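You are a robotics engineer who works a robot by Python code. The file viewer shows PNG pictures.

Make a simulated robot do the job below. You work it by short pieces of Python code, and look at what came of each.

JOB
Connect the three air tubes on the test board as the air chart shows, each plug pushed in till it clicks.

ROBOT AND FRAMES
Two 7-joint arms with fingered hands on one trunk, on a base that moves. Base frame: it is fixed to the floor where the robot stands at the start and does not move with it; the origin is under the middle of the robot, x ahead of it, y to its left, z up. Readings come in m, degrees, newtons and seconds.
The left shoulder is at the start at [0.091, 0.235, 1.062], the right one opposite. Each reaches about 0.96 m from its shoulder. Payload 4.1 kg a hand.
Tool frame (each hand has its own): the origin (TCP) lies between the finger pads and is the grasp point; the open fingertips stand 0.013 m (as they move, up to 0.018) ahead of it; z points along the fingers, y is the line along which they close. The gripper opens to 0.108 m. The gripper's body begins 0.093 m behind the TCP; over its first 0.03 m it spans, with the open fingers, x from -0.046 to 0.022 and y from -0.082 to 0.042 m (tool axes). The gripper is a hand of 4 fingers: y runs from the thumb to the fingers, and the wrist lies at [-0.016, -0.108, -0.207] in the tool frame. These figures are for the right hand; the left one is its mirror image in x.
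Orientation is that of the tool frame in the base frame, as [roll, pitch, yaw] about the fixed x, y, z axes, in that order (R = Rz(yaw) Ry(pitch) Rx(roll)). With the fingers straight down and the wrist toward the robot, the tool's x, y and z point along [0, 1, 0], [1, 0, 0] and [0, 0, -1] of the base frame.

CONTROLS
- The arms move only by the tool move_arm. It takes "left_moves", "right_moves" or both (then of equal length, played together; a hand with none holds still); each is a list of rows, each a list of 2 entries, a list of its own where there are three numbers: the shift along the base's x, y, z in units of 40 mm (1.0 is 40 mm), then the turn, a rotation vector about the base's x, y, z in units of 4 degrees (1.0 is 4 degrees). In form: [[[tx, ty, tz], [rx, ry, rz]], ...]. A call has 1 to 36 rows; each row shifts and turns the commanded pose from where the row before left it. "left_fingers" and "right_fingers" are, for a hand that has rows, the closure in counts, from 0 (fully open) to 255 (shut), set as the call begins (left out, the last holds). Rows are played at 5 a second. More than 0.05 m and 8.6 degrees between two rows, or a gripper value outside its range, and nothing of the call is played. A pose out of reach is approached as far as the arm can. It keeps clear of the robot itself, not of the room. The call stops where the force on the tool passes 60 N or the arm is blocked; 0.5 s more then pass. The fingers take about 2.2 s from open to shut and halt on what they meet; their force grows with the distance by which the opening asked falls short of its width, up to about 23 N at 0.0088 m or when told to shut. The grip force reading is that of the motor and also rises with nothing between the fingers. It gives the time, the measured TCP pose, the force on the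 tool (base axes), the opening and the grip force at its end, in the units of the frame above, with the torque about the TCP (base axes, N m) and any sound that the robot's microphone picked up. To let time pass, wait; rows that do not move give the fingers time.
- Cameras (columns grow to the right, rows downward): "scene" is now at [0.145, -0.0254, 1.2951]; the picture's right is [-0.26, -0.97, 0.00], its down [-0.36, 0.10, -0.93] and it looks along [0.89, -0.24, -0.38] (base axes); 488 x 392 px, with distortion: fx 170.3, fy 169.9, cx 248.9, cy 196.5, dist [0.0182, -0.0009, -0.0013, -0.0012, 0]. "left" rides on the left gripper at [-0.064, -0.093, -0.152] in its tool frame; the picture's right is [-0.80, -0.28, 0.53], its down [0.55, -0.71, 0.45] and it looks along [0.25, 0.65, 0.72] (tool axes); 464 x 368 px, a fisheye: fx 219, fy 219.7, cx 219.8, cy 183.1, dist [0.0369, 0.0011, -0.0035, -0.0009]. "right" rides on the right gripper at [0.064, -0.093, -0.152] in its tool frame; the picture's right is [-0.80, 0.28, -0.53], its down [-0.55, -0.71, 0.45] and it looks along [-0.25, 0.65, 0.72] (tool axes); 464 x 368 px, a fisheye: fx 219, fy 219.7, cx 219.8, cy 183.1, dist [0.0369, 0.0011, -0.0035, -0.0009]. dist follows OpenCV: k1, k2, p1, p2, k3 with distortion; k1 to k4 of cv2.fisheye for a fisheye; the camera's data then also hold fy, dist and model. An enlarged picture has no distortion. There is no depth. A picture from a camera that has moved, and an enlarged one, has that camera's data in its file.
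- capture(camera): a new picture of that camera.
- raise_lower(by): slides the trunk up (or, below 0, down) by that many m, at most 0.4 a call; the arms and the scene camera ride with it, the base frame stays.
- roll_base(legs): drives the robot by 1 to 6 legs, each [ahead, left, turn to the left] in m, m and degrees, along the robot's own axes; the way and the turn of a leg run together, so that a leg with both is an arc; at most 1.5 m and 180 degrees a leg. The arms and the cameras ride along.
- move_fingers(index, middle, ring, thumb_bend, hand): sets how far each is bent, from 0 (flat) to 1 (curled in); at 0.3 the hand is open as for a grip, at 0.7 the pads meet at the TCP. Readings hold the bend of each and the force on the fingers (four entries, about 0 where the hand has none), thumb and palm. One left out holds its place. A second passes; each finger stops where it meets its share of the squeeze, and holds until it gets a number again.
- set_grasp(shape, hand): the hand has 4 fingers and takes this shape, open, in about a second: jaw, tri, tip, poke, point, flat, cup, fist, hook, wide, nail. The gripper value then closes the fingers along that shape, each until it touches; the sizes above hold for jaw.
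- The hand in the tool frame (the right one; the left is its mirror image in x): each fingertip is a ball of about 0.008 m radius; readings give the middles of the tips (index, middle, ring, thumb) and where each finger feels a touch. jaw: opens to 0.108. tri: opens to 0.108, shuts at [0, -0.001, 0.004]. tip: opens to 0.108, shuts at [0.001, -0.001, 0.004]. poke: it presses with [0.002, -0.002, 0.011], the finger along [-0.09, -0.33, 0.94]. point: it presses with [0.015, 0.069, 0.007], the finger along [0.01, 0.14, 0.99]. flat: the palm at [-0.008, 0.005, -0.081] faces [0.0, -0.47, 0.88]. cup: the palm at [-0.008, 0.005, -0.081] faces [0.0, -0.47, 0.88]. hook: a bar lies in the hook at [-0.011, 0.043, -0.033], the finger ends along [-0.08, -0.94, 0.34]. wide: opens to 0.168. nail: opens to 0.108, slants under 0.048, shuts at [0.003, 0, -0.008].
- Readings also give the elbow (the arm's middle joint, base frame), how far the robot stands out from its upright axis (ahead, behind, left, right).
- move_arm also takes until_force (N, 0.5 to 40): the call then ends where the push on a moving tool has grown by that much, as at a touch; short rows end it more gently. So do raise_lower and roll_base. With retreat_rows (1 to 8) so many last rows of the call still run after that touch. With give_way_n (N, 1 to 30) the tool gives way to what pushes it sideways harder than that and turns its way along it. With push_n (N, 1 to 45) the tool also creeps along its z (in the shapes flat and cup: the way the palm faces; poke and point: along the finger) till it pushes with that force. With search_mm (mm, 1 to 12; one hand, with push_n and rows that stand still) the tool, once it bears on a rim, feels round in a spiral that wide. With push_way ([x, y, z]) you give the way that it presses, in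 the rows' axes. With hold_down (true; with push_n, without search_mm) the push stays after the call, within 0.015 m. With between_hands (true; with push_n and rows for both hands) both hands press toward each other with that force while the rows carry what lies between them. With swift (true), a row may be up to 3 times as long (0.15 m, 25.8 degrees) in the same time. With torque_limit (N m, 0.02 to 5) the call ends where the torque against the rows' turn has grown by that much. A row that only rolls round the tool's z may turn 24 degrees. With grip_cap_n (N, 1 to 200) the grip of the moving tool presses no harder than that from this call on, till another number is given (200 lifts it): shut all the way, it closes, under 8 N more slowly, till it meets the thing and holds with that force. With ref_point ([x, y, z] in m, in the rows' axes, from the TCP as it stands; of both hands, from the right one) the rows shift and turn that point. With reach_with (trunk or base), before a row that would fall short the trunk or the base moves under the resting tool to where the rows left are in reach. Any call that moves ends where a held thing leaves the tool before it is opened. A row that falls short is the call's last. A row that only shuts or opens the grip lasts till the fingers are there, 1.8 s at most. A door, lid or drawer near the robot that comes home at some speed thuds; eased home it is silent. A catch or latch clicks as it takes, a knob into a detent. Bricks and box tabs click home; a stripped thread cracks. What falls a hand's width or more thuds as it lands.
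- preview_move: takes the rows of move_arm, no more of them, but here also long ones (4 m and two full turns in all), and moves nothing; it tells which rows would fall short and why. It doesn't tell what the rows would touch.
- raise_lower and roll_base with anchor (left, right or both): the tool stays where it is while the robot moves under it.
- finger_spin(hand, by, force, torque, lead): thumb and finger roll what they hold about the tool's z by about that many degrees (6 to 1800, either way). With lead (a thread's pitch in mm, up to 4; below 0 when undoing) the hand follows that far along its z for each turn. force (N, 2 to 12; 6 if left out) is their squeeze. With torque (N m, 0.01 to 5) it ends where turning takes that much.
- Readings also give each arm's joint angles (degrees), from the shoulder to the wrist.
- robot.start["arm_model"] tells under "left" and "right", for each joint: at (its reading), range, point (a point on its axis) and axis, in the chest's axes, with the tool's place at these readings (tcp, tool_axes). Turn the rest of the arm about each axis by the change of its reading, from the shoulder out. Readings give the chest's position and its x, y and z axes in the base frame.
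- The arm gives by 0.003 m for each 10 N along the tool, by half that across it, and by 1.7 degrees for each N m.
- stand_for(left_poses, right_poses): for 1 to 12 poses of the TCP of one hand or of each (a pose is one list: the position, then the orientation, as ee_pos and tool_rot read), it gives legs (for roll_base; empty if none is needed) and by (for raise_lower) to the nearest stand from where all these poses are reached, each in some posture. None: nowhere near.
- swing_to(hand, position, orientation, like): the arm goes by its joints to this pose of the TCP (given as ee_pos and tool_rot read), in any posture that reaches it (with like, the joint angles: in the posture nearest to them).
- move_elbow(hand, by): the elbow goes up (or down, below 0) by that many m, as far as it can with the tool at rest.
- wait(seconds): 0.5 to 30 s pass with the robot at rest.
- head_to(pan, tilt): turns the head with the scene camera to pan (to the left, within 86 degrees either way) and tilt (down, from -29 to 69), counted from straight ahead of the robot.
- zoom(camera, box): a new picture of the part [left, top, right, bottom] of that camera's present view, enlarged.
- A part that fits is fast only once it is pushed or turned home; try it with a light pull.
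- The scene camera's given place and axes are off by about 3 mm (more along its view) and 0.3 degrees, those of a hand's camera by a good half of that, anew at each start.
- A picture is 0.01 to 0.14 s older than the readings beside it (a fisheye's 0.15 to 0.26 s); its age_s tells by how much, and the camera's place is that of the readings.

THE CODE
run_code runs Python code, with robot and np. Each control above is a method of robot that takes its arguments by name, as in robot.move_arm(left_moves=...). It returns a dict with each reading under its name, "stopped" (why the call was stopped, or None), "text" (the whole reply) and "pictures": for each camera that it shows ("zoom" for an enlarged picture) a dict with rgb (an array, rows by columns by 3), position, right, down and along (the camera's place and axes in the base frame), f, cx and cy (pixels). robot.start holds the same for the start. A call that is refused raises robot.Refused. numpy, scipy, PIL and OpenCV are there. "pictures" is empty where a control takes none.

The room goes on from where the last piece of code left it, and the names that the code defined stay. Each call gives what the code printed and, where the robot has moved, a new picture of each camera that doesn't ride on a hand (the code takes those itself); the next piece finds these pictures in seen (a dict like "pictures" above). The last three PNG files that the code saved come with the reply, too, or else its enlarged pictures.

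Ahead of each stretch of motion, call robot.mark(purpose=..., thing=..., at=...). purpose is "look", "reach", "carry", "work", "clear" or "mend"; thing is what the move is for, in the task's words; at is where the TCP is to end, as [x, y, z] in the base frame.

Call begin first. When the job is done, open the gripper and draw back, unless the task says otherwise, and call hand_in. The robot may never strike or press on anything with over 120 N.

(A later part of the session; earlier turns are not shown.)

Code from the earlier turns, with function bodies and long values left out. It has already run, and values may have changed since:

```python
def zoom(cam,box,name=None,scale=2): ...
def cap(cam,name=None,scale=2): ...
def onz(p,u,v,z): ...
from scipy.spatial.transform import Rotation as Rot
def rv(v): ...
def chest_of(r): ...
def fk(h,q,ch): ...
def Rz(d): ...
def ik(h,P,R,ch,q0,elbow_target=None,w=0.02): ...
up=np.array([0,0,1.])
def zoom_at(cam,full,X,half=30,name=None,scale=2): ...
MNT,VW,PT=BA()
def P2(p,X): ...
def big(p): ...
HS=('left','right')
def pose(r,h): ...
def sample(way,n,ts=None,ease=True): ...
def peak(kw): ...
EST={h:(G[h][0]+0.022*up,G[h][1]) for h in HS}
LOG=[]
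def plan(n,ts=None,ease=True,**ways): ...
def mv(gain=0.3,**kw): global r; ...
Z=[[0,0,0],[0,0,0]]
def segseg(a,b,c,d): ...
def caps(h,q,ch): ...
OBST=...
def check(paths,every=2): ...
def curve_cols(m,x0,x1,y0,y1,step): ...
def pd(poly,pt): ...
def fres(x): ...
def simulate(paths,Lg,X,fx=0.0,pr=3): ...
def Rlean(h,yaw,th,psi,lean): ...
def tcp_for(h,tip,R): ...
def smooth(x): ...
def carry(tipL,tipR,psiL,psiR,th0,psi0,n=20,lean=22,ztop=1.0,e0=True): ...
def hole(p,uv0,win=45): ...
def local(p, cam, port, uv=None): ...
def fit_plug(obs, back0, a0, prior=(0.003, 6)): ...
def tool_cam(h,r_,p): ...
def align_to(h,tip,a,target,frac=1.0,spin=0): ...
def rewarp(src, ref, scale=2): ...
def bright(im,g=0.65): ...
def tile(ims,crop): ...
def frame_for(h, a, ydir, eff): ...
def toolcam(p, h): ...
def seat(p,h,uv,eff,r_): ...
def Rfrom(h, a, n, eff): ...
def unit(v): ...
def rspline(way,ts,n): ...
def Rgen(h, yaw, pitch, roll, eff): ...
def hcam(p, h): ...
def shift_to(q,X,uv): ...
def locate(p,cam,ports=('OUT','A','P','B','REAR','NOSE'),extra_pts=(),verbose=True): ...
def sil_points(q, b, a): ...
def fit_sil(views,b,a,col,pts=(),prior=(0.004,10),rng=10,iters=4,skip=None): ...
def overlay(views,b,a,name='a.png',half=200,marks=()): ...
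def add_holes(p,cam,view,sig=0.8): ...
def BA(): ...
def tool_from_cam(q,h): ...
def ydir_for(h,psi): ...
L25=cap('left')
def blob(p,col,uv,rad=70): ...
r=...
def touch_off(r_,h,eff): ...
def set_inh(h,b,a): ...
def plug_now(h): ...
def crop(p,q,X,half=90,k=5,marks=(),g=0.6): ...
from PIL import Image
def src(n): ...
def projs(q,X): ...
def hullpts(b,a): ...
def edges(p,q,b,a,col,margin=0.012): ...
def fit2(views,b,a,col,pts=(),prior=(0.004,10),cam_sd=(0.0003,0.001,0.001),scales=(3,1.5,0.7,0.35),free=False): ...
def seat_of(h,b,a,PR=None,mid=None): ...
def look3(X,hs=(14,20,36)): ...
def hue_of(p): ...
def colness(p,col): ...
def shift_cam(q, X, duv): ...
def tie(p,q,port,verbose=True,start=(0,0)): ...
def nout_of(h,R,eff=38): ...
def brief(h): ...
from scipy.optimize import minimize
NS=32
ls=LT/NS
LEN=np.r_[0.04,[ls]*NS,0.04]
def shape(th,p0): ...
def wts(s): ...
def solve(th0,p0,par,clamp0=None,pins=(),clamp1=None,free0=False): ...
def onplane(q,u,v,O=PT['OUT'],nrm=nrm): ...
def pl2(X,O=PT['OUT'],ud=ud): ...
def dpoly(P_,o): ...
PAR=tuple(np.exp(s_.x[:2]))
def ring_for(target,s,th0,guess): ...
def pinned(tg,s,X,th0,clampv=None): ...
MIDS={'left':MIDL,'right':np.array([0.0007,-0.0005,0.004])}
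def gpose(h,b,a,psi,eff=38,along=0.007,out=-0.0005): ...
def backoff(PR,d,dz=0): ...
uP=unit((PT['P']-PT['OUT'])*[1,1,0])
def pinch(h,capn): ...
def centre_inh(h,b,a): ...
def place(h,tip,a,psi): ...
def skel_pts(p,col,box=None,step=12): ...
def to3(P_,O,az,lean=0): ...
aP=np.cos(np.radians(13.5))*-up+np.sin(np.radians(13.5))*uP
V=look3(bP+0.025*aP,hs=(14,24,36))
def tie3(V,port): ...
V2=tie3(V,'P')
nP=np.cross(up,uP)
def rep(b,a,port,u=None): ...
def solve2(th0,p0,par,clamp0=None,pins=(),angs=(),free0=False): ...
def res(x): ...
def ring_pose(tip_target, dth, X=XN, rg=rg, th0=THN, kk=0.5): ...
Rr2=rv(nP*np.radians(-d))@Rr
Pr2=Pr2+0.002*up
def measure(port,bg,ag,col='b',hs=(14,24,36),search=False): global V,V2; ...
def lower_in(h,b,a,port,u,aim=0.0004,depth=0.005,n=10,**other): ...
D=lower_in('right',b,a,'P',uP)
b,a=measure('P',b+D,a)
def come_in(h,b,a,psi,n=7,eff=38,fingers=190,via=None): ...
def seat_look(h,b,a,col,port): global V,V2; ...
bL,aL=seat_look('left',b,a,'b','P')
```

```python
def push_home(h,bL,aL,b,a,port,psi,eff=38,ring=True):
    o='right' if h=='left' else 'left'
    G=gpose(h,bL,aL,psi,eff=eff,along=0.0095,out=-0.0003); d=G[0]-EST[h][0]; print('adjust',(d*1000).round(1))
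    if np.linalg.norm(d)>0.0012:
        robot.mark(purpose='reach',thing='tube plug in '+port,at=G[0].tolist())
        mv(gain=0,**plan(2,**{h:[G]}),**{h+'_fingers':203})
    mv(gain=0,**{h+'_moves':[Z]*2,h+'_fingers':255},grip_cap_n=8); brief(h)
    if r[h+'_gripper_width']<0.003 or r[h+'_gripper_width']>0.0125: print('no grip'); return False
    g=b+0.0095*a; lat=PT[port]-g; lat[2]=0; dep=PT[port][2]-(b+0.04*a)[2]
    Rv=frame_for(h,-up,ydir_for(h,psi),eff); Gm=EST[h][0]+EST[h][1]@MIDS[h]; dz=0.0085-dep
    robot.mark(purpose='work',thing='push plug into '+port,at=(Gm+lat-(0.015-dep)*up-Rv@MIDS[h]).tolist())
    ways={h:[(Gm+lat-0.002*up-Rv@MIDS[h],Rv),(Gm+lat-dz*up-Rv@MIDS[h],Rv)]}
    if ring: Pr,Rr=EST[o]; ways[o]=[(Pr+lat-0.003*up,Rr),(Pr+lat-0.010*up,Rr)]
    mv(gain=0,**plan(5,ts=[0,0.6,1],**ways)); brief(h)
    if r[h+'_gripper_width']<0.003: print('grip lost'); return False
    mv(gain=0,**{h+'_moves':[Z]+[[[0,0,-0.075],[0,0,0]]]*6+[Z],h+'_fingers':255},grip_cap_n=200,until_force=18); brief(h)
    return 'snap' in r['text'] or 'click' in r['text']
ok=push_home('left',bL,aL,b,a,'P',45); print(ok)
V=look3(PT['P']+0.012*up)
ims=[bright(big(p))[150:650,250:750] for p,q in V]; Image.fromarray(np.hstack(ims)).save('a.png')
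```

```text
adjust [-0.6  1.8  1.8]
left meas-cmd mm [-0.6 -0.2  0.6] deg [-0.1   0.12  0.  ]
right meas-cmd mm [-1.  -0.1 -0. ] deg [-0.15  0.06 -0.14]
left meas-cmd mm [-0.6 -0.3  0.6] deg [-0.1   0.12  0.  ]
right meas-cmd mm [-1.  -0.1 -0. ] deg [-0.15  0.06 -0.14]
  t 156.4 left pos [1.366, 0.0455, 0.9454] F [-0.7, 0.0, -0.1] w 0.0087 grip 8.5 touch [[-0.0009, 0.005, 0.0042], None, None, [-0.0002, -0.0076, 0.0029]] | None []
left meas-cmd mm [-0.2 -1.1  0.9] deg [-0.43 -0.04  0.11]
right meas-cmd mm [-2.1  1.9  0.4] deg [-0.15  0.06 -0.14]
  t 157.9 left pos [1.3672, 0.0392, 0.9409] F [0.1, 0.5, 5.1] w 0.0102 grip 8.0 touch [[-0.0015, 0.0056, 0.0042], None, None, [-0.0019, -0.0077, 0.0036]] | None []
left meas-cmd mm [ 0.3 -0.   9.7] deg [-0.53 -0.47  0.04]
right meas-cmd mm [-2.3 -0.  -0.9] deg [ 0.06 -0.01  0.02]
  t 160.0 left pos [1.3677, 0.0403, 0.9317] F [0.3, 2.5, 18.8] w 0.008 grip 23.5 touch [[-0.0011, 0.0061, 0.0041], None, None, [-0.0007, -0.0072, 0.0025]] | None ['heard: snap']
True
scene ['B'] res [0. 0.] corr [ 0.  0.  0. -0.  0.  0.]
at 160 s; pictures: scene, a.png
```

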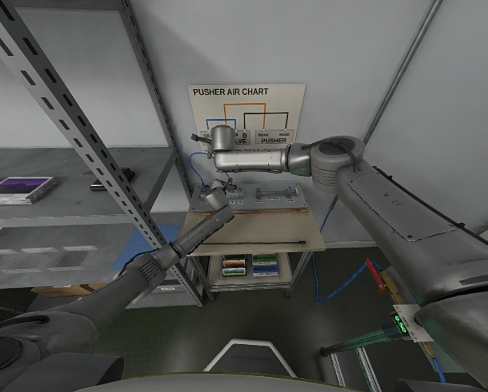

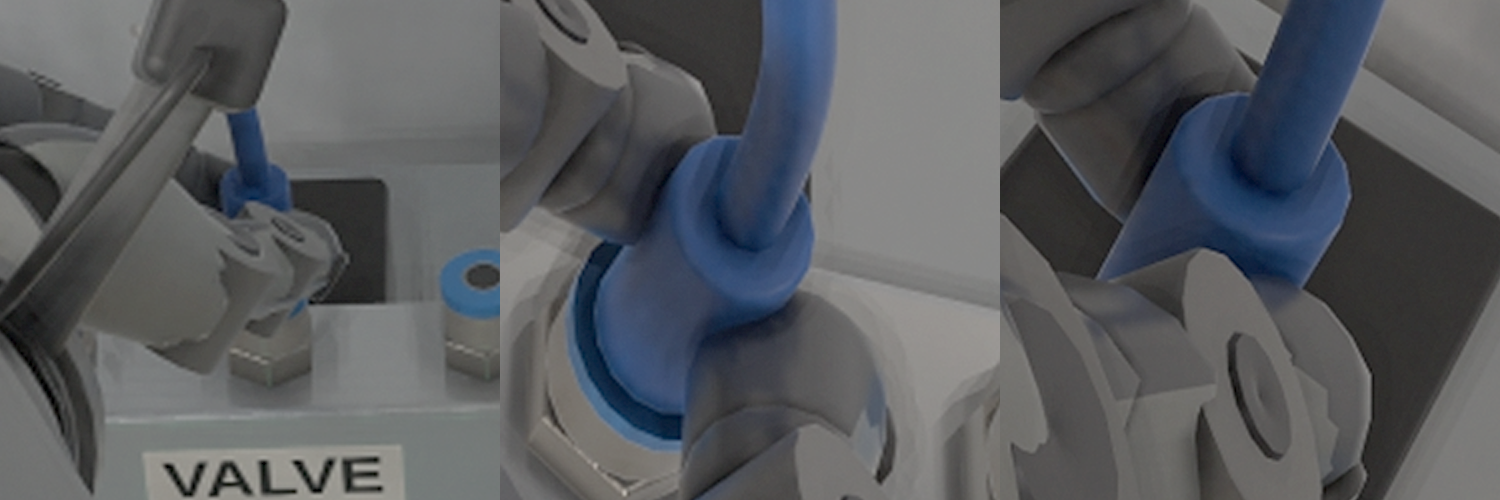

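```python
def pull_check(h,port):
    F=r[h+'_wrist_force'][2]; z0=r[h+'_ee_pos'][2]
    robot.mark(purpose='work',thing='light pull on plug in '+port,at=(np.array(r[h+'_ee_pos'])+0.003*up).tolist())
    mv(gain=1,**{h+'_moves':[[[0,0,0.075],[0,0,0]]]*7+[Z]},until_force=F+5); brief(h); print('rose mm',round((r[h+'_ee_pos'][2]-z0)*1000,1))
    EST[h]=pose(r,h)
pull_check('left','P')
S35=zoom('scene',[185,170,325,260],'a.png')
```

```text
left meas-cmd mm [ -0.3   0.6 -10.6] deg [ 0.39  0.58 -0.08]
right meas-cmd mm [-0.8  0.4 -0.6] deg [ 0.05  0.08 -0.14]
  t 162.9 left pos [1.3674, 0.0409, 0.9421] F [0.1, -1.0, 2.1] w 0.0076 grip 23.7 touch [[-0.0025, 0.0064, 0.0047], None, None, [-0.0013, -0.0073, 0.0037]] | None ['heard: pop']
rose mm 10.4
at 163 s; pictures: scene, a.png
```

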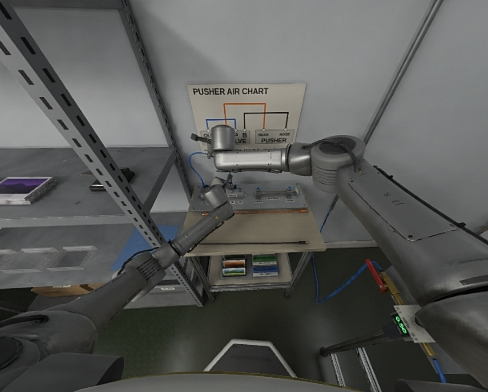

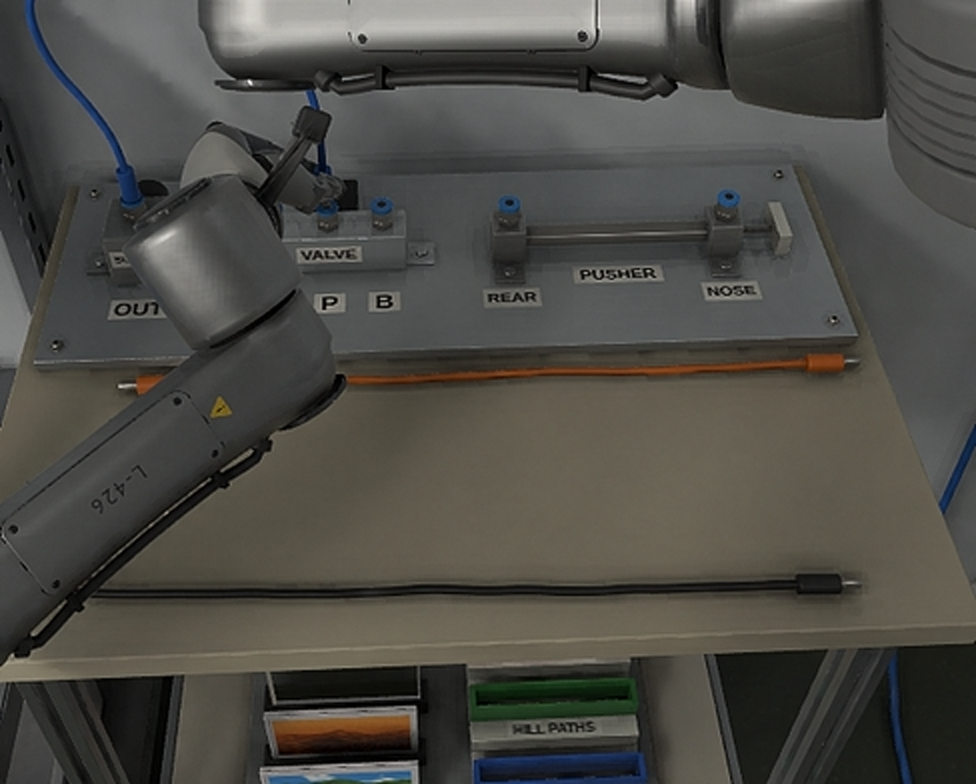

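```python
robot.mark(purpose='mend',thing='press blue plug home in P again',at=(EST['left'][0]-0.010*up).tolist())
mv(gain=0,left_moves=[[[0,0,-0.0792],[0,0,0]]]*6+[Z],until_force=20); brief('left')
```

```text
left meas-cmd mm [ 0.6 -0.6  8.1] deg [-0.11 -0.43 -0.06]
right meas-cmd mm [-0.4  0.8  0.7] deg [ 0.22 -0.16  0.02]
  t 164.8 left pos [1.368, 0.0403, 0.9312] F [-0.8, -0.5, 16.9] w 0.0074 grip 23.6 touch [[-0.0023, 0.0071, 0.0033], None, None, [-0.0003, -0.0074, 0.0026]] | None ['heard: snap']
at 165 s; pictures: scene
```

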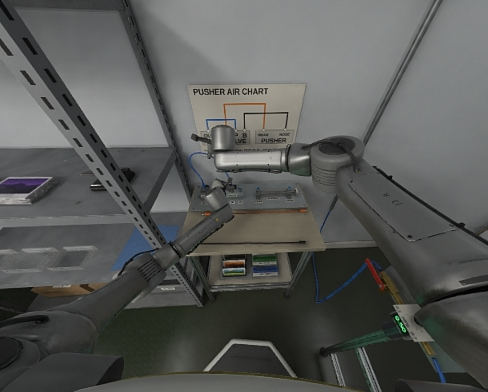

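```python
def pull_check(h,port,lag):
    z0=r[h+'_ee_pos'][2]; d=lag+0.0022+0.0028
    robot.mark(purpose='work',thing='light pull on plug in '+port,at=(np.array(r[h+'_ee_pos'])+0.003*up).tolist())
    mv(gain=1,**{h+'_moves':[[[0,0,d/4/0.04],[0,0,0]]]*4+[Z]*2},until_force=4); brief(h); print('rose mm',round((r[h+'_ee_pos'][2]-z0)*1000,1))
    EST[h]=pose(r,h)
pull_check('left','P',0.0081)
```

```text
left meas-cmd mm [ -0.5  -0.7 -11.4] deg [0.3  0.66 0.26]
right meas-cmd mm [1.9 0.8 0.3] deg [ 0.21 -0.07 -0.04]
  t 166.5 left pos [1.3675, 0.0396, 0.9329] F [-2.0, 0.4, -2.9] w 0.0066 grip 23.0 touch [[-0.0008, 0.0055, 0.004], None, None, [-0.0009, -0.0067, 0.0021]] | None []
rose mm 1.7
at 166 s; pictures: scene
```

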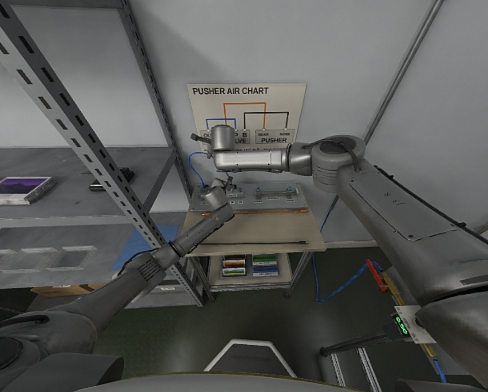

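```python
EST['left']=(EST['left'][0]+0.0033*up,EST['left'][1])
qS35=locate(S35,'scene')
for k in ('oLb','oLt','oRb','oRt','kLb','kLt','kRb','kRt'): print(k,PT[k],P2(qS35,PT[k]).round())
C=colness(S35,'o')>0.5
for u in range(360,800,60):
    ys=np.nonzero(C[340:410,u])[0]
    if len(ys): print(u,onz(qS35,(u-.5)/2,(340+ys.mean()-.5)/2,0.8525))
print({j:robot.start['arm_model']['right'][j] if False else None for j in []})
am=robot.start['arm_model']['right']; print(am.keys() if isinstance(am,dict) else type(am))
for j in (am['joints'] if 'joints' in am else []): print(j['range'])
def lift_shape(h,T,clamp=None,th0=None):
    B,W=PAR; m=np.r_[W,[ls]*NS,W]; com=np.r_[0.6,[0.5]*NS,0.4]; aft=m[::-1].cumsum()[::-1]-m; gw=(aft+m*com)*LEN
    k=B/np.r_[ls/2,[ls]*(NS-1),ls/2]; n=NS+2; w0=wts(-0.012)*LEN; A=np.tril(np.ones((n,n)))*LEN-w0
    def E(th):
        d=np.diff(th); z=h+A@np.sin(th); pen=np.minimum(z,0); g2=gw-m.sum()*w0
        e=0.5*(k*d*d).sum()+g2@np.sin(th)+0.5*300*(pen**2).sum()-T*(A[-1]@np.cos(th))
        g=g2*np.cos(th)+300*(pen@A)*np.cos(th)+T*A[-1]*np.sin(th); g[:-1]-=k*d; g[1:]+=k*d
        if clamp is not None: e+=0.5*1.0*(th[0]-clamp)**2; g[0]+=th[0]-clamp
        return e*100,g*100
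    s_=minimize(E,np.linspace(-1,0,n) if th0 is None else th0,jac=True,method='BFGS',options=dict(maxiter=2000)); th=s_.x
    P_=np.c_[A@np.cos(th),h+A@np.sin(th)]; return th,P_
for h in (0.16,0.2,0.24,0.28):
    for T,cl in ((0.05,None),(0.2,None),(0.05,0.),(0.2,0.),(0.15,-0.5)):
        th,P_=lift_shape(h,T,cl); i=int(round(0.26/ls))
        print('h',h,'T',T,'clamp',cl,'plug angle %.0f'%np.degrees(th[0]),'s=.26 at',P_[i].round(3),'slope %.0f'%np.degrees(th[i]),'far end drawn %.3f'%(0.516-P_[-1][0]),'M %.3f'%(PAR[0]*(th[1]-th[0])/(ls/2)))
```

```text
scene ['B', 'REAR', 'NOSE'] res [ 0.1  0.1 -0.2 -0.1  0.1  0. ] corr [ 0.1  0.1 -0.  -0.1  0.2  0. ]
oLb [1.2389 0.1373 0.8554] [170. 383.]
oLt [1.2339 0.1765 0.8566] [115. 384.]
oRb [ 1.2837 -0.3214  0.8555] [802. 363.]
oRt [ 1.2872 -0.3609  0.856 ] [856. 361.]
kLb [1.0683 0.17   0.8558] [ 57. 591.]
kLt [1.0647 0.2092 0.8567] [ -8. 593.]
kRb [ 1.1007 -0.2907  0.8556] [798. 583.]
kRt [ 1.1021 -0.3294  0.8566] [861. 584.]
360 [1.2521 0.0011 0.8525]
420 [ 1.256  -0.0423  0.8525]
480 [ 1.2609 -0.0859  0.8525]
540 [ 1.2677 -0.1295  0.8525]
600 [ 1.2702 -0.1734  0.8525]
660 [ 1.2732 -0.2172  0.8525]
720 [ 1.2781 -0.2613  0.8525]
780 [ 1.2845 -0.3058  0.8525]
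{}
dict_keys(['at', 'range', 'point', 'axis', 'slides', 'tcp', 'tool_axes'])
h 0.16 T 0.05 clamp None plug angle -52 s=.26 at [0.216 0.006] slope -11 far end drawn 0.057 M 0.001
h 0.16 T 0.2 clamp None plug angle -44 s=.26 at [0.226 0.013] slope -15 far end drawn 0.048 M 0.000
h 0.16 T 0.05 clamp 0.0 plug angle -2 s=.26 at [0.237 0.033] slope -27 far end drawn 0.041 M -0.029
h 0.16 T 0.2 clamp 0.0 plug angle -2 s=.26 at [0.241 0.04 ] slope -26 far end drawn 0.038 M -0.029
h 0.16 T 0.15 clamp -0.5 plug angle -29 s=.26 at [0.232 0.019] slope -19 far end drawn 0.043 M -0.011
h 0.2 T 0.05 clamp None plug angle -59 s=.26 at [0.191 0.014] slope -19 far end drawn 0.084 M 0.001
h 0.2 T 0.2 clamp None plug angle -50 s=.26 at [0.207 0.027] slope -23 far end drawn 0.069 M 0.000
h 0.2 T 0.05 clamp 0.0 plug angle -2 s=.26 at [0.222 0.052] slope -35 far end drawn 0.061 M -0.032
h 0.2 T 0.2 clamp 0.0 plug angle -2 s=.26 at [0.228 0.06 ] slope -34 far end drawn 0.056 M -0.033
h 0.2 T 0.15 clamp -0.5 plug angle -30 s=.26 at [0.218 0.037] slope -27 far end drawn 0.061 M -0.015
h 0.24 T 0.05 clamp None plug angle -66 s=.26 at [0.163 0.029] slope -28 far end drawn 0.114 M 0.000
h 0.24 T 0.2 clamp None plug angle -55 s=.26 at [0.188 0.046] slope -30 far end drawn 0.093 M 0.000
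h 0.24 T 0.05 clamp 0.0 plug angle -2 s=.26 at [0.206 0.074] slope -43 far end drawn 0.086 M -0.036
h 0.24 T 0.2 clamp 0.0 plug angle -2 s=.26 at [0.219 0.088] slope -39 far end drawn 0.074 M -0.035
h 0.24 T 0.15 clamp -0.5 plug angle -30 s=.26 at [0.202 0.058] slope -36 far end drawn 0.083 M -0.018
h 0.28 T 0.05 clamp None plug angle -71 s=.26 at [0.137 0.049] slope -38 far end drawn 0.146 M 0.000
h 0.28 T 0.2 clamp None plug angle -59 s=.26 at [0.168 0.068] slope -38 far end drawn 0.119 M 0.000
h 0.28 T 0.05 clamp 0.0 plug angle -2 s=.26 at [0.195 0.104] slope -49 far end drawn 0.109 M -0.038
h 0.28 T 0.2 clamp 0.0 plug angle -2 s=.26 at [0.209 0.116] slope -44 far end drawn 0.097 M -0.038
h 0.28 T 0.15 clamp -0.5 plug angle -30 s=.26 at [0.19  0.086] slope -42 far end drawn 0.105 M -0.021
at 166 s; pictures: none, as the robot has not moved
```

```python
print(np.round(robot.start['arm_model']['right']['range']).tolist()); print(np.round(robot.start['arm_model']['left']['range']).tolist())
ZT=0.8495
def table_grasp(b,t,h='left',tilt=25,roll=4,along=0.0125,off=-0.011,hz=0.0):
    a=unit((t-b)*[1,1,0]); yaw=np.degrees(np.arctan2(-a[0],a[1])) if h=='left' else np.degrees(np.arctan2(a[0],-a[1]))
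    R=Rgen(h,yaw,0,roll,tilt); g=b+along*a+off*(Rz(yaw)@np.array([1.,0,0])); g[2]=ZT+0.009+hz
    return g-R@MIDS[h],R
GL=table_grasp(PT['oLb'],PT['oLt']); print(GL[0],GL[1][:,2])
SL_=(GL[0]+0.035*up,GL[1])
uo=unit((PT['oRb']-PT['oLb'])*[1,1,0])
Rring=Rgen('right',6,0,15,0); Rring=rv(nP*np.radians(30))@Rring
Pring=PT['oLb']-0.0125*uo+0.23*uo-0.006*nP; Pring[2]=ZT+0.025; print(Pring,Rring[:,2])
# way out from the blue tube
P0,R0=EST['left']; Q0,S0=EST['right']
wayL=[(P0+[-0.018,0.016,0.010],R0),(P0+[-0.05,0.045,0.025],R0),(np.array([1.26,0.12,0.95]),sample([(P0,R0),SL_],4)[3][1]),SL_]
wayR=[(Q0-0.028*S0[:,2],S0),(Q0-0.04*S0[:,2]+[-0.04,-0.02,0.01],S0),(np.array([1.27,-0.03,1.07]),Rring),(Pring+0.03*up,Rring)]
tsA=[0,0.16,0.34,0.68,1]
pl=sample([EST['left']]+wayL,18,tsA); pr=sample([EST['right']]+wayR,18,tsA)
# lift
L1=(GL[0]+0.25*up+0.06*uo,GL[1]); Lm=(GL[0]+0.125*up+0.015*uo,GL[1])
pl+=sample([SL_,GL],2)[1:]+sample([GL,Lm,L1],6)[1:]; pr+=sample([pr[-1],(Pring,Rring)],2)[1:]+[(Pring,Rring)]*6
Rup=rv(nP*np.radians(20))@Rgen('right',6,0,15,0)
Q2=(np.array([1.275,-0.055,1.16]),Rup); L2=(GL[0]+0.19*up+0.01*uo,GL[1])
pl+=sample([L1,L2],8)[1:]; pr+=sample([(Pring,Rring),Q2],8)[1:]
Q3=(np.array([1.327,-0.035,1.18]),Rz(-25)@Rup)
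aA=unit(-up+0.18*(Rz(-25)@-uP)); GA=gpose('left',PT['A']-0.036*aA,aA,54,along=0.009); SBA=(GA[0]-0.055*unit(GA[1][:,2]*[1,1,0])+0.014*up,GA[1])
pl+=sample([L2,SBA],8)[1:]; pr+=sample([Q2,Q3],8)[1:]
pl+=sample([SBA,GA],2)[1:]; pr+=[Q3]*2
check({'left':pl,'right':pr},2)
```

```text
[[-66.0, 170.0], [-23.0, 147.0], [-147.0, 147.0], [2.0, 144.0], [-164.0, 164.0], [-115.0, 115.0], [-172.0, 172.0]]
[[-66.0, 170.0], [-23.0, 147.0], [-147.0, 147.0], [2.0, 144.0], [-164.0, 164.0], [-115.0, 115.0], [-172.0, 172.0]]
[1.2258 0.1472 0.8624] [ 0.01    0.4272 -0.9041]
[ 1.2541 -0.0798  0.8745] [ 0.2093  0.5074 -0.8359]
2 arms 0.076 cam-hand | L 0.067 fore-post | R 0.164 fing-shelf [ 33.  20. -38.  80. -13. -55. 125.] [ 90.  13. -89.  65.  39. -45. 108.]
4 arms 0.082 cam-hand | L 0.064 fore-post | R 0.174 fing-shelf [ 31.  22. -37.  84. -12. -56. 124.] [ 91.  15. -88.  69.  39. -47. 108.]
6 arms 0.082 cam-hand | L 0.058 fore-post | R 0.192 fing-shelf [ 28.  25. -36.  91. -11. -59. 122.] [ 92.  20. -87.  79.  38. -51. 111.]
8 arms 0.071 cam-fing | L 0.046 fore-post | R 0.219 upper-pole [ 28.  30. -38.  98.  -6. -64. 115.] [ 89.  27. -87.  91.  33. -55. 115.]
10 arms 0.044 cam-fing | L 0.013 fore-shelf | R 0.172 upper-pole [ 40.  38. -51. 101.   8. -83.  87.] [ 80.  35. -87. 100.  23. -53. 120.]
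12 arms 0.055 wrist-cam | L 0.002 fore-post | R 0.130 upper-pole [ 45.  39. -59. 101.  12. -91.  72.] [ 72.  39. -87. 102.  13. -50. 122.]
14 arms 0.061 wrist-cam | L 0.004 fore-post | R 0.092 upper-plate [ 46.  39. -63. 100.  12. -93.  68.] [ 65.  39. -88.  99.   5. -46. 124.]
16 arms 0.071 wrist-cam | L 0.008 fore-post | R 0.057 upper-plate [ 45.  39. -66. 100.  10. -92.  67.] [ 59.  37. -88.  94.  -2. -43. 126.]
18 arms 0.071 cam-cam | L 0.010 fore-shelf | R 0.040 upper-plate [ 44.  40. -66.  99.  10. -91.  67.] [ 56.  36. -87.  90.  -6. -40. 127.]
20 arms 0.073 cam-cam | L 0.016 fore-post | R 0.029 upper-plate [ 42.  38. -68.  95.   7. -88.  69.] [ 53.  34. -87.  86. -10. -37. 128.]
22 arms 0.060 cam-cam | L 0.005 fore-post | R 0.029 upper-plate [ 46.  40. -65. 102.  12. -95.  66.] [ 53.  34. -87.  86. -10. -37. 128.]
24 arms 0.088 cam-wrist | L -0.014 fore-post | R 0.029 upper-plate [  54.   40.  -59.  110.   20. -108.   62.] [ 53.  34. -87.  86. -10. -37. 128.]
26 arms 0.100 cam-wrist | L -0.049 upper-post | R 0.029 upper-plate [  64.   40.  -59.  111.   29. -113.   64.] [ 53.  34. -87.  86. -10. -37. 128.]
28 arms 0.065 cam-wrist | L -0.040 upper-post | R 0.057 upper-plate [  62.   41.  -60.  111.   28. -112.   64.] [ 59.  36. -88.  93.  -2. -43. 125.]
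30 arms 0.012 cam-cam | L -0.026 fore-post | R 0.119 upper-pole [  60.   43.  -60.  112.   26. -109.   64.] [ 70.  40. -90. 102.  11. -51. 120.]
32 arms 0.026 wrist-cam | L -0.022 fore-post | R 0.166 upper-pole [  57.   44.  -61.  112.   25. -107.   64.] [ 82.  42. -89. 107.  25. -56. 115.]
34 arms 0.038 wrist-cam | L -0.019 fore-post | R 0.189 upper-pole [  56.   45.  -61.  112.   24. -105.   65.] [ 88.  43. -88. 108.  33. -58. 111.]
36 arms 0.052 wrist-cam | L -0.012 fore-post | R 0.195 upper-pole [  51.   45.  -58.  111.   18. -100.   75.] [ 89.  41. -88. 106.  34. -62. 114.]
38 arms 0.093 wrist-cam | L 0.010 fore-post | R 0.207 upper-pole [ 42.  41. -53. 107.   4. -88.  96.] [ 90.  37. -88. 102.  35. -69. 118.]
40 arms 0.117 cam-fing | L 0.038 fore-post | R 0.219 upper-pole [ 33.  34. -49.  99. -13. -76. 120.] [ 92.  32. -87.  97.  38. -75. 122.]
42 arms 0.132 cam-fing | L 0.055 fore-post | R 0.225 upper-pole [ 30.  29. -47.  92. -23. -69. 135.] [ 93.  30. -87.  93.  39. -78. 123.]
44 arms 0.098 cam-fing | L 0.050 fore-post | R 0.225 upper-pole [ 36.  24. -48.  79. -23. -64. 138.] [ 93.  30. -87.  93.  39. -78. 123.]
at 166 s; pictures: none, as the robot has not moved
```

```python
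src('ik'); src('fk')
ch=chest_of(r)
def clear1(h,q,ch):
    C=caps(h,q,ch); return min((segseg(a[1],a[2],o[0],o[1])-a[3]-o[2],a[0],k) for a in C for k,o in OBST.items())
def swivel(h,PR,q0,ch,j3):
    q=ik(h,PR[0],PR[1],ch,q0)[0]
    for i in range(60):
        if abs(q[2]-j3)<0.5: break
        q1=q.copy(); q1[2]+=np.clip(j3-q[2],-5,5); q=ik(h,PR[0],PR[1],ch,q1)[0]
    return q
qL0=np.array(r['left_joint angles'],float)
q=qL0
for p_ in pl[:19]: q=ik('left',p_[0],p_[1],ch,q)[0]
qS_=q
for j3 in (-66,-50,-35,-20,-5):
    q=swivel('left',SL_,qS_,ch,j3); print(j3,q.round(),'elbow',fk('left',q,ch)[2][3].round(3),'%.3f %s-%s'%clear1('left',q,ch))
    for roll in (0,25,45):
        Lt=(L1[0],rv(-uo*np.radians(-roll))@GL[1]); qq=q; worst=(9,); m6=0
        for p_ in sample([SL_,GL],2)+sample([GL,Lt],8):
            qq=ik('left',p_[0],p_[1],ch,qq)[0]; worst=min(worst,clear1('left',qq,ch)); m6=min(m6,qq[5])
        print('    roll',roll,Lt[1][:,2].round(2),'%.3f %s-%s'%worst,qq.round(),'elbow',fk('left',qq,ch)[2][3].round(3))
```

```text
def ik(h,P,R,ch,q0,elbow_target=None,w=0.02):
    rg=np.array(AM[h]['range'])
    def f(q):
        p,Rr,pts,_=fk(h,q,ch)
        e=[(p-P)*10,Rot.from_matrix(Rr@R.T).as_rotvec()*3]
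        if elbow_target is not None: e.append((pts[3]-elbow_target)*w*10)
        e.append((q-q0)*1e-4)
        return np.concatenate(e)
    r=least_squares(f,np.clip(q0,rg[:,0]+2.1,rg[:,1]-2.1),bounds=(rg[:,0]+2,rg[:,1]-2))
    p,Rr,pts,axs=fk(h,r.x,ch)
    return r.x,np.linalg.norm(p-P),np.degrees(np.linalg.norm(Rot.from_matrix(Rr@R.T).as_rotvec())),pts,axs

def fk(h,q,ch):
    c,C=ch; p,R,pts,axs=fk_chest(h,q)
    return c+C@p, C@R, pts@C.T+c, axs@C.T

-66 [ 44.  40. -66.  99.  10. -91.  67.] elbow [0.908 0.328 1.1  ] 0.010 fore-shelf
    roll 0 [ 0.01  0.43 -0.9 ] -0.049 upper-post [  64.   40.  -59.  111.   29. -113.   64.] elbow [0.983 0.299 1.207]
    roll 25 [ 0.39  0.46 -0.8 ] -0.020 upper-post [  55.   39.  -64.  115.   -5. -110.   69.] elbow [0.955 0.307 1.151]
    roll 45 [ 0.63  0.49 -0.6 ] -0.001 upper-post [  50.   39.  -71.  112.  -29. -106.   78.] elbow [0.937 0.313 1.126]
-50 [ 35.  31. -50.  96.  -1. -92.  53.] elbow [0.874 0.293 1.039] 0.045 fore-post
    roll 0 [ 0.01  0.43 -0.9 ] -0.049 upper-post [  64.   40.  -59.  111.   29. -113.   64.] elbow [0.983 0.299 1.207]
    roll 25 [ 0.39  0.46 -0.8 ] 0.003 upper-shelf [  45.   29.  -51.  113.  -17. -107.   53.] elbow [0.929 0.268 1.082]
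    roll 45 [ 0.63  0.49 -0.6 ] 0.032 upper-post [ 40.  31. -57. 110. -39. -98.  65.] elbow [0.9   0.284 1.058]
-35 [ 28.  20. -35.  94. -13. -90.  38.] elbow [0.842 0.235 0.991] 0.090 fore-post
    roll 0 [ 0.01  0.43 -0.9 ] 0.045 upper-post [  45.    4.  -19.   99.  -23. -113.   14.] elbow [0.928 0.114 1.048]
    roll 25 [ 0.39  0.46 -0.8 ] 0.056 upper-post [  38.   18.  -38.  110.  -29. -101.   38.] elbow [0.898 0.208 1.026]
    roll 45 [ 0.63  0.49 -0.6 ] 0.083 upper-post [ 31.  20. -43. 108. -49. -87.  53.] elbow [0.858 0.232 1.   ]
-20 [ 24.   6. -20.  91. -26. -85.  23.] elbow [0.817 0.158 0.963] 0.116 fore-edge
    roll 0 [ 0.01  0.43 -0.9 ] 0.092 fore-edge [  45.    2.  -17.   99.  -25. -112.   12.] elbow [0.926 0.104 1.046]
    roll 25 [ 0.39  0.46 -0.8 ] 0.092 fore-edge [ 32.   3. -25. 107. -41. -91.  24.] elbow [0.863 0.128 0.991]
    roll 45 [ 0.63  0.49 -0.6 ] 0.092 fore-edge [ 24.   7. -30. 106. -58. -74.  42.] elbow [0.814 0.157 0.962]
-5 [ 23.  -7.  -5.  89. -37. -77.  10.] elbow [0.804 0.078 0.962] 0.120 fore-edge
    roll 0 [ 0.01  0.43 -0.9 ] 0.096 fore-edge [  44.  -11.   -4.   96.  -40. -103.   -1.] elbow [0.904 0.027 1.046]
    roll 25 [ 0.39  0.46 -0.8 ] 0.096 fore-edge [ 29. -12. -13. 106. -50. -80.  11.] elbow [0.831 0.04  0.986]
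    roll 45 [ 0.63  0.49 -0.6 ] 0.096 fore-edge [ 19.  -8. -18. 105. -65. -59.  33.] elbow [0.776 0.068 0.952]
at 166 s; pictures: none, as the robot has not moved
```

```python
prev=None
for e in LOG[:]:
    if prev is not None:
        for h in HS:
            P1,R1=pose(e,h); P0_,R0_=pose(prev,h)
            if np.linalg.norm(P1-P0_)>0.05:
                q=np.array(prev[h+'_joint angles'],float)
                for p_ in sample([(P0_,R0_),(P1,R1)],8): q=ik(h,p_[0],p_[1],chest_of(e),q)[0]
                print(e['t'],h,'from',np.round(prev[h+'_joint angles']).astype(int).tolist(),'real',np.round(e[h+'_joint angles']).astype(int).tolist(),'model',np.round(q).astype(int).tolist(),'elbow',np.round(e[h+'_elbow'],2).tolist())
    prev=e
```

```text
29.2 left from [21, 15, -32, 90, -28, -88, 24] real [16, 14, -18, 106, -16, -79, 31] model [16, 14, -18, 105, -16, -79, 32] elbow [0.77, 0.22, 0.96]
29.2 right from [68, 33, -106, 96, 26, -91, 84] real [66, 47, -93, 107, 24, -73, 91] model [66, 46, -94, 106, 24, -72, 91] elbow [0.97, -0.53, 1.23]
35.4 left from [16, 14, -18, 106, -16, -79, 31] real [21, 13, -10, 99, -15, -65, 93] model [24, -4, 7, 97, -20, -61, 73] elbow [0.8, 0.21, 0.97]
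35.4 right from [66, 47, -93, 107, 24, -73, 91] real [60, 28, -70, 80, 29, -32, 105] model [59, 28, -70, 79, 30, -32, 104] elbow [0.98, -0.44, 1.16]
38.7 left from [21, 13, -10, 99, -15, -65, 93] real [23, 12, -8, 88, -11, -51, 99] model [23, 12, -7, 87, -12, -50, 98] elbow [0.81, 0.21, 0.97]
50.5 right from [59, 28, -70, 80, 29, -32, 105] real [70, 2, -82, 48, 44, -102, 122] model [70, 1, -81, 45, 43, -101, 120] elbow [0.99, -0.25, 1.17]
61.3 right from [69, 0, -83, 44, 43, -99, 121] real [78, 28, -89, 99, 30, -106, 100] model [78, 28, -90, 99, 31, -105, 101] elbow [1.02, -0.39, 1.26]
69.1 right from [78, 28, -89, 99, 30, -106, 100] real [61, 16, -74, 74, 31, -104, 135] model [62, 16, -76, 74, 33, -103, 136] elbow [0.98, -0.35, 1.13]
75.7 right from [60, 12, -75, 67, 32, -103, 139] real [59, 26, -83, 97, 46, -116, 145] model [62, 27, -86, 96, 49, -113, 146] elbow [0.98, -0.42, 1.14]
80.6 right from [60, 26, -84, 96, 47, -114, 145] real [72, 17, -86, 67, 41, -87, 143] model [70, 16, -84, 66, 39, -87, 141] elbow [1.01, -0.34, 1.2]
87.5 right from [70, 13, -88, 57, 41, -82, 140] real [82, 13, -84, 57, 46, -88, 130] model [82, 13, -84, 55, 46, -87, 129] elbow [1.02, -0.3, 1.26]
95.1 left from [23, 13, -8, 88, -11, -51, 99] real [14, 12, -13, 114, -18, -74, 92] model [15, 12, -13, 113, -17, -74, 92] elbow [0.76, 0.21, 0.95]
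95.1 right from [82, 13, -84, 57, 46, -88, 130] real [95, 27, -81, 93, 44, -77, 90] model [96, 27, -84, 92, 46, -75, 91] elbow [1.03, -0.35, 1.37]
98.3 left from [14, 12, -13, 114, -18, -74, 92] real [21, 13, -23, 97, -26, -67, 105] model [20, 7, -18, 96, -29, -65, 99] elbow [0.8, 0.2, 0.96]
106.6 left from [20, 14, -23, 98, -26, -68, 106] real [25, 18, -16, 87, -13, -55, 108] model [25, 18, -16, 85, -13, -55, 108] elbow [0.82, 0.24, 0.99]
106.6 right from [95, 27, -82, 93, 44, -77, 90] real [96, 15, -83, 73, 46, -70, 86] model [96, 15, -83, 72, 46, -69, 85] elbow [1.03, -0.28, 1.36]
135.8 left from [24, 17, -15, 85, -14, -54, 107] real [36, 13, -34, 85, -7, -53, 133] model [33, 0, -19, 83, -10, -52, 115] elbow [0.88, 0.18, 1.02]
140.7 left from [36, 13, -34, 85, -7, -53, 133] real [35, 22, -38, 83, -8, -55, 122] model [35, 22, -39, 82, -8, -54, 123] elbow [0.88, 0.24, 1.02]
140.7 right from [96, 12, -85, 66, 46, -66, 84] real [100, -6, -92, 41, 55, -58, 80] model [97, -7, -87, 38, 51, -58, 77] elbow [0.99, -0.15, 1.33]
144.7 left from [35, 22, -38, 83, -8, -55, 122] real [24, 26, -32, 92, -6, -48, 126] model [25, 26, -32, 91, -5, -48, 127] elbow [0.82, 0.28, 1.0]
153.6 left from [24, 26, -32, 92, -6, -48, 127] real [32, 21, -35, 82, -7, -50, 127] model [32, 20, -35, 80, -7, -50, 127] elbow [0.86, 0.23, 1.01]
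at 166 s; pictures: none, as the robot has not moved
```

```python
def check2(paths,q0,every=2,start=0):
    q={h:np.array(q0[h],float) for h in HS}; n=len(next(iter(paths.values())))
    for i in range(1,n):
        for h,ps in paths.items():
            q[h]=ik(h,ps[i][0],ps[i][1],ch,q[h])[0]
            if h=='left' and q[h][1]<12:
                for k in range(12):
                    q1=q[h].copy(); q1[2]-=2; q[h]=ik(h,ps[i][0],ps[i][1],ch,q1)[0]
                    if q[h][1]>=12: break
        if i%every and i!=n-1: continue
        C={h:caps(h,q[h],ch) for h in HS}
        arms=min((segseg(a[1],a[2],b[1],b[2]+1e-6)-a[3]-b[3],a[0],b[0]) for a in C['left'] for b in C['right'])
        print(i,'arms %.3f %s-%s'%arms,'| L %.3f %s-%s'%clear1('left',q['left'],ch),'| R %.3f %s-%s'%clear1('right',q['right'],ch),np.round(q['left']),np.round(q['right']))
    return q
qR0=np.array(r['right_joint angles'],float)
for pit in (30,20):
    Rg=rv(nP*np.radians(pit))@Rgen('right',6,0,15,0); q=qR0
    for p_ in sample([EST['right'],(Pring,Rg)],8): q=ik('right',p_[0],p_[1],ch,q)[0]
    print(pit,'natural',q.round(),fk('right',q,ch)[2][3].round(3),'%.3f %s-%s'%clear1('right',q,ch))
    for j3 in (-115,-100,-70,-55):
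        qq=swivel('right',(Pring,Rg),q,ch,j3); print('   ',j3,qq.round(),fk('right',qq,ch)[2][3].round(3),'%.3f %s-%s'%clear1('right',qq,ch))
Rring=rv(nP*np.radians(22))@Rgen('right',6,0,15,0)
Pring=PT['oLb']-0.0125*uo+0.235*uo-0.006*nP; Pring[2]=ZT+0.025
qLs=swivel('left',SL_,qS_,ch,-27); qRs=qR0
for p_ in sample([EST['right'],(Pring,Rring)],8): qRs=ik('right',p_[0],p_[1],ch,qRs)[0]
Rroll=rv(uo*np.radians(30))@GL[1]; print(Rroll[:,2])
L1=(GL[0]+0.25*up+0.06*uo,Rroll); Lm=(GL[0]+0.125*up+0.015*uo,sample([GL,L1],2)[1][1])
Q2=(np.array([1.28,-0.06,1.155]),Rup); L2=(GL[0]+0.17*up+0.01*uo,rv(uo*np.radians(40))@GL[1])
pl=sample([SL_,GL],2)+sample([GL,Lm,L1],6)[1:]+sample([L1,L2],8)[1:]+sample([L2,SBA],8)[1:]+sample([SBA,GA],2)[1:]
pr=[(Pring,Rring)]*9+sample([(Pring,Rring),Q2],8)[1:]+sample([Q2,Q3],8)[1:]+[Q3]*2
q=check2({'left':pl,'right':pr},{'left':qLs,'right':qRs},2)
```

```text
30 natural [ 53.  34. -87.  86. -10. -37. 128.] [ 0.95  -0.476  1.118] 0.030 upper-plate
    -115 [  72.   33. -115.   84.  -18.  -38.  163.] [ 1.006 -0.446  1.216] 0.103 wrist-edge
    -100 [  62.   35. -100.   85.  -14.  -37.  144.] [ 0.978 -0.469  1.164] 0.069 upper-plate
    -70 [ 42.  29. -70.  87.  -5. -39. 107.] [ 0.91  -0.466  1.061] 0.013 upper-plate
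    -55 [ 33.  22. -55.  87.  -1. -41.  86.] [ 0.869 -0.436  1.012] -0.008 upper-lever
20 natural [ 60.  33. -95.  88.  -3. -46. 124.] [ 0.977 -0.458  1.152] 0.066 upper-plate
    -115 [  74.   31. -115.   88.   -5.  -44.  146.] [ 1.012 -0.43   1.224] 0.117 wrist-edge
    -100 [  63.   33. -100.   88.   -3.  -46.  129.] [ 0.987 -0.454  1.17 ] 0.083 upper-plate
    -70 [ 44.  27. -70.  88.  -2. -49.  97.] [ 0.918 -0.45   1.062] 0.026 upper-lever
    -55 [ 35.  20. -55.  88.  -2. -50.  79.] [ 0.877 -0.419  1.012] 0.005 upper-lever
[ 0.453   0.4705 -0.7572]
2 arms 0.019 wrist-cam | L 0.090 wrist-edge | R 0.056 upper-plate [ 24.  12. -29.  88. -21. -83.  33.] [ 58.  33. -93.  88.  -4. -44. 125.]
4 arms 0.019 wrist-cam | L 0.124 fore-post | R 0.056 upper-plate [ 24.  13. -29.  97. -26. -86.  33.] [ 58.  33. -93.  88.  -4. -44. 125.]
6 arms 0.045 wrist-wrist | L 0.114 upper-post | R 0.056 upper-plate [ 28.  13. -30. 107. -34. -90.  33.] [ 58.  33. -93.  88.  -4. -44. 125.]
8 arms 0.035 wrist-wrist | L 0.094 upper-post | R 0.056 upper-plate [ 33.  12. -33. 109. -39. -93.  35.] [ 58.  33. -93.  88.  -4. -44. 125.]
10 arms 0.030 wrist-cam | L 0.100 upper-post | R 0.082 upper-plate [ 30.  13. -34. 109. -40. -90.  37.] [ 63.  36. -93.  94.   2. -48. 122.]
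12 arms 0.025 cam-cam | L 0.114 upper-post | R 0.131 upper-pole [ 26.  16. -35. 108. -44. -84.  43.] [ 73.  39. -92. 102.  13. -52. 119.]
14 arms 0.113 wrist-cam | L 0.123 fore-post | R 0.170 upper-pole [ 22.  19. -36. 106. -47. -79.  50.] [ 83.  42. -91. 106.  26. -55. 115.]
16 arms 0.147 hand-fing | L 0.110 wrist-edge | R 0.189 upper-pole [ 20.  20. -36. 105. -50. -76.  54.] [ 88.  43. -89. 107.  32. -56. 112.]
18 arms 0.147 hand-fing | L 0.111 wrist-edge | R 0.195 upper-pole [ 20.  16. -32. 102. -48. -74.  63.] [ 89.  41. -89. 106.  33. -60. 114.]
20 arms 0.135 cam-fing | L 0.110 wrist-edge | R 0.208 upper-pole [ 20.  12. -27.  98. -43. -69.  81.] [ 91.  37. -89. 102.  36. -68. 119.]
22 arms 0.129 cam-fing | L 0.098 wrist-edge | R 0.221 upper-pole [ 21.  12. -26.  93. -36. -65. 103.] [ 93.  32. -89.  97.  38. -74. 123.]
24 arms 0.132 cam-fing | L 0.089 wrist-edge | R 0.227 upper-pole [ 22.  12. -26.  90. -32. -61. 114.] [ 94.  30. -88.  94.  40. -77. 124.]
26 arms 0.098 cam-fing | L 0.085 fore-edge | R 0.227 upper-pole [ 29.  12. -29.  76. -33. -57. 122.] [ 94.  30. -88.  94.  40. -77. 124.]
at 166 s; pictures: none, as the robot has not moved
```

```python
GL=table_grasp(PT['oLb'],PT['oLt'],tilt=20); SL_=(GL[0]+0.035*up,GL[1])
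Pring=PT['oLb']-0.0125*uo+0.245*uo-0.006*nP; Pring[2]=ZT+0.025
P0,R0=EST['left']; Q0,S0=EST['right']
wayL=[(P0+[-0.018,0.016,0.008],R0),(P0+[-0.065,0.035,0.03],R0)]
wayR=[(Q0-0.055*S0[:,2],S0),(Q0-0.065*S0[:,2]+[-0.06,-0.03,0.0],S0)]
q=check2({'left':sample([EST['left']]+wayL,6,[0,0.45,1]),'right':sample([EST['right']]+wayR,6,[0,0.55,1])},{'left':qL0,'right':qR0},3)
qLs=swivel('left',SL_,qS_,ch,-27); print(qLs.round())
for t in np.linspace(0,1,9):
    qq=q['left']*(1-t)+qLs*t; p,R,pts,_=fk('left',qq,ch); CL=caps('left',qq,ch); CR=caps('right',q['right'],ch)
    print(p.round(3),R[:,2].round(2),'cam',CL[5][1].round(3),'%.3f %s-%s'%clear1('left',qq,ch),'arms %.3f'%min(segseg(a[1],a[2],b[1],b[2]+1e-6)-a[3]-b[3] for a in CL for b in CR))
q2=check2({'left':[SL_]*9+sample([SL_,GL],2)[1:],'right':sample([wayR[-1],(Pring+0.035*up,Rring)],8)+sample([(Pring+0.035*up,Rring),(Pring,Rring)],2)[1:]},{'left':qLs,'right':q['right']},2)
```

```text
3 arms 0.100 cam-hand | L 0.064 fore-post | R 0.191 fing-shelf [ 30.  22. -37.  85. -12. -56. 124.] [ 93.  18. -87.  73.  41. -48. 108.]
6 arms 0.076 cam-fing | L 0.068 fore-post | R 0.224 upper-pole [ 26.  26. -36.  98. -11. -62. 122.] [ 91.  27. -86.  94.  35. -58. 115.]
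[ 25.  15. -27.  95. -15. -87.  32.]
[1.303 0.075 0.966] [ 0.61 -0.49 -0.62] cam [1.182 0.052 1.111] 0.068 fore-post arms 0.076
[1.298 0.082 0.955] [ 0.56 -0.41 -0.72] cam [1.183 0.042 1.1  ] 0.072 fore-post arms 0.083
[1.291 0.09  0.944] [ 0.49 -0.32 -0.81] cam [1.182 0.033 1.088] 0.077 fore-post arms 0.093
[1.283 0.099 0.934] [ 0.42 -0.21 -0.88] cam [1.179 0.026 1.074] 0.081 fore-post arms 0.105
[1.274 0.109 0.924] [ 0.34 -0.1  -0.93] cam [1.175 0.022 1.06 ] 0.086 fore-post arms 0.117
[1.263 0.119 0.916] [ 0.26  0.01 -0.97] cam [1.169 0.019 1.046] 0.090 fore-post arms 0.117
[1.251 0.128 0.908] [ 0.18  0.13 -0.98] cam [1.161 0.019 1.033] 0.095 fore-post arms 0.115
[1.239 0.138 0.902] [ 0.1   0.24 -0.97] cam [1.151 0.02  1.021] 0.100 fore-post arms 0.114
[1.226 0.148 0.897] [ 0.02  0.35 -0.94] cam [1.139 0.024 1.012] 0.105 fore-post arms 0.113
2 arms 0.095 wrist-hand | L 0.105 fore-post | R 0.204 upper-pole [ 25.  15. -27.  95. -15. -87.  32.] [ 86.  30. -88.  97.  29. -57. 117.]
4 arms 0.059 wrist-cam | L 0.105 fore-post | R 0.160 upper-pole [ 25.  15. -27.  95. -15. -87.  32.] [ 77.  33. -91.  99.  17. -54. 120.]
6 arms 0.033 wrist-cam | L 0.105 fore-post | R 0.105 upper-plate [ 25.  15. -27.  95. -15. -87.  32.] [ 67.  36. -93.  96.   5. -49. 122.]
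8 arms 0.038 wrist-cam | L 0.105 fore-post | R 0.072 upper-plate [ 25.  15. -27.  95. -15. -87.  32.] [ 62.  37. -94.  93.  -1. -46. 124.]
10 arms 0.041 wrist-cam | L 0.099 wrist-edge | R 0.054 upper-plate [ 23.  15. -29.  91. -16. -82.  35.] [ 59.  35. -94.  88.  -5. -43. 125.]
at 166 s; pictures: none, as the robot has not moved
```

```python
kl=plan(7,ts=[0,0.45,1],left=wayL); kr=plan(7,ts=[0,0.55,1],right=wayR); kw={k:[Z]*3+v for k,v in {**kl,**kr}.items()}; print(peak(kw))
robot.mark(purpose='clear',thing='blue tube',at=wayL[-1][0].tolist())
mv(**kw,left_fingers=178,right_fingers=168); brief('left'); brief('right')
def rpy(R): return Rot.from_matrix(R).as_euler('xyz',degrees=True).tolist()
def swing(h,PR,like):
    global r
    r=robot.swing_to(hand=h,position=PR[0].tolist(),orientation=rpy(PR[1]),like=[float(x) for x in like]); LOG.append(r); EST[h]=PR
    Pm,Rm=pose(r,h); print('swing',h,'meas-cmd',((Pm-PR[0])*1000).round(1),np.degrees(Rot.from_matrix(Rm@PR[1].T).as_rotvec()).round(2),r[h+'_joint angles'],r['stopped'])
robot.mark(purpose='reach',thing='orange tube left plug',at=SL_[0].tolist())
swing('left',SL_,qLs)
robot.mark(purpose='reach',thing='orange tube middle',at=(Pring+0.035*up).tolist())
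kw=plan(12,right=[(Pring+0.035*up,Rring)]); print(peak(kw)); mv(**kw); brief('right'); print(r['left_joint angles'],r['right_joint angles'],r['right_elbow'])
S36=zoom('scene',[175,130,275,230],'a.png')
L36=zoom_at('left',hcam(L25,'left'),PT['oLb']+0.015*-uo,50,'b.png'); R36=cap('right','c.png')
```

```text
{'left_moves': (np.float64(18.4), np.float64(0.0)), 'right_moves': (np.float64(26.8), np.float64(0.0))}
left meas-cmd mm [ 0.   1.6 -0.1] deg [-0.14 -0.27 -0.22]
right meas-cmd mm [-2.  -1.1  1.6] deg [-0.31  0.06  0.04]
  t 170.5 left pos [1.3025, 0.0762, 0.9661] F [0.7, 0.6, 1.0] w 0.0354 grip 0.1 touch None | None []
  t 170.5 right pos [1.2881, 0.0625, 1.1772] F [0.2, -0.2, -0.2] w 0.0376 grip 0.0 touch None | None []
swing left meas-cmd [-0.5 -0.5  0.3] [-0.17  0.12 -0.17] [24.7, 15.8, -27.8, 95.7, -14.0, -87.4, 32.6] None
{'right_moves': (np.float64(36.8), np.float64(0.4))}
left meas-cmd mm [-0.8 -1.1 -1. ] deg [-0.14 -0.06 -0.14]
right meas-cmd mm [-2.3 -1.6 -0.6] deg [-0.09 -0.09  0.25]
  t 175.4 right pos [1.2532, -0.0963, 0.9089] F [0.1, 0.2, 0.3] w 0.0376 grip 0.1 touch None | None []
[24.7, 15.8, -27.8, 95.6, -14.0, -87.3, 32.8] [62.3, 37.4, -94.5, 94.3, -1.2, -46.3, 124.4] [0.9762, -0.4863, 1.1776]
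at 175 s; pictures: scene, a.png, b.png, c.png
```

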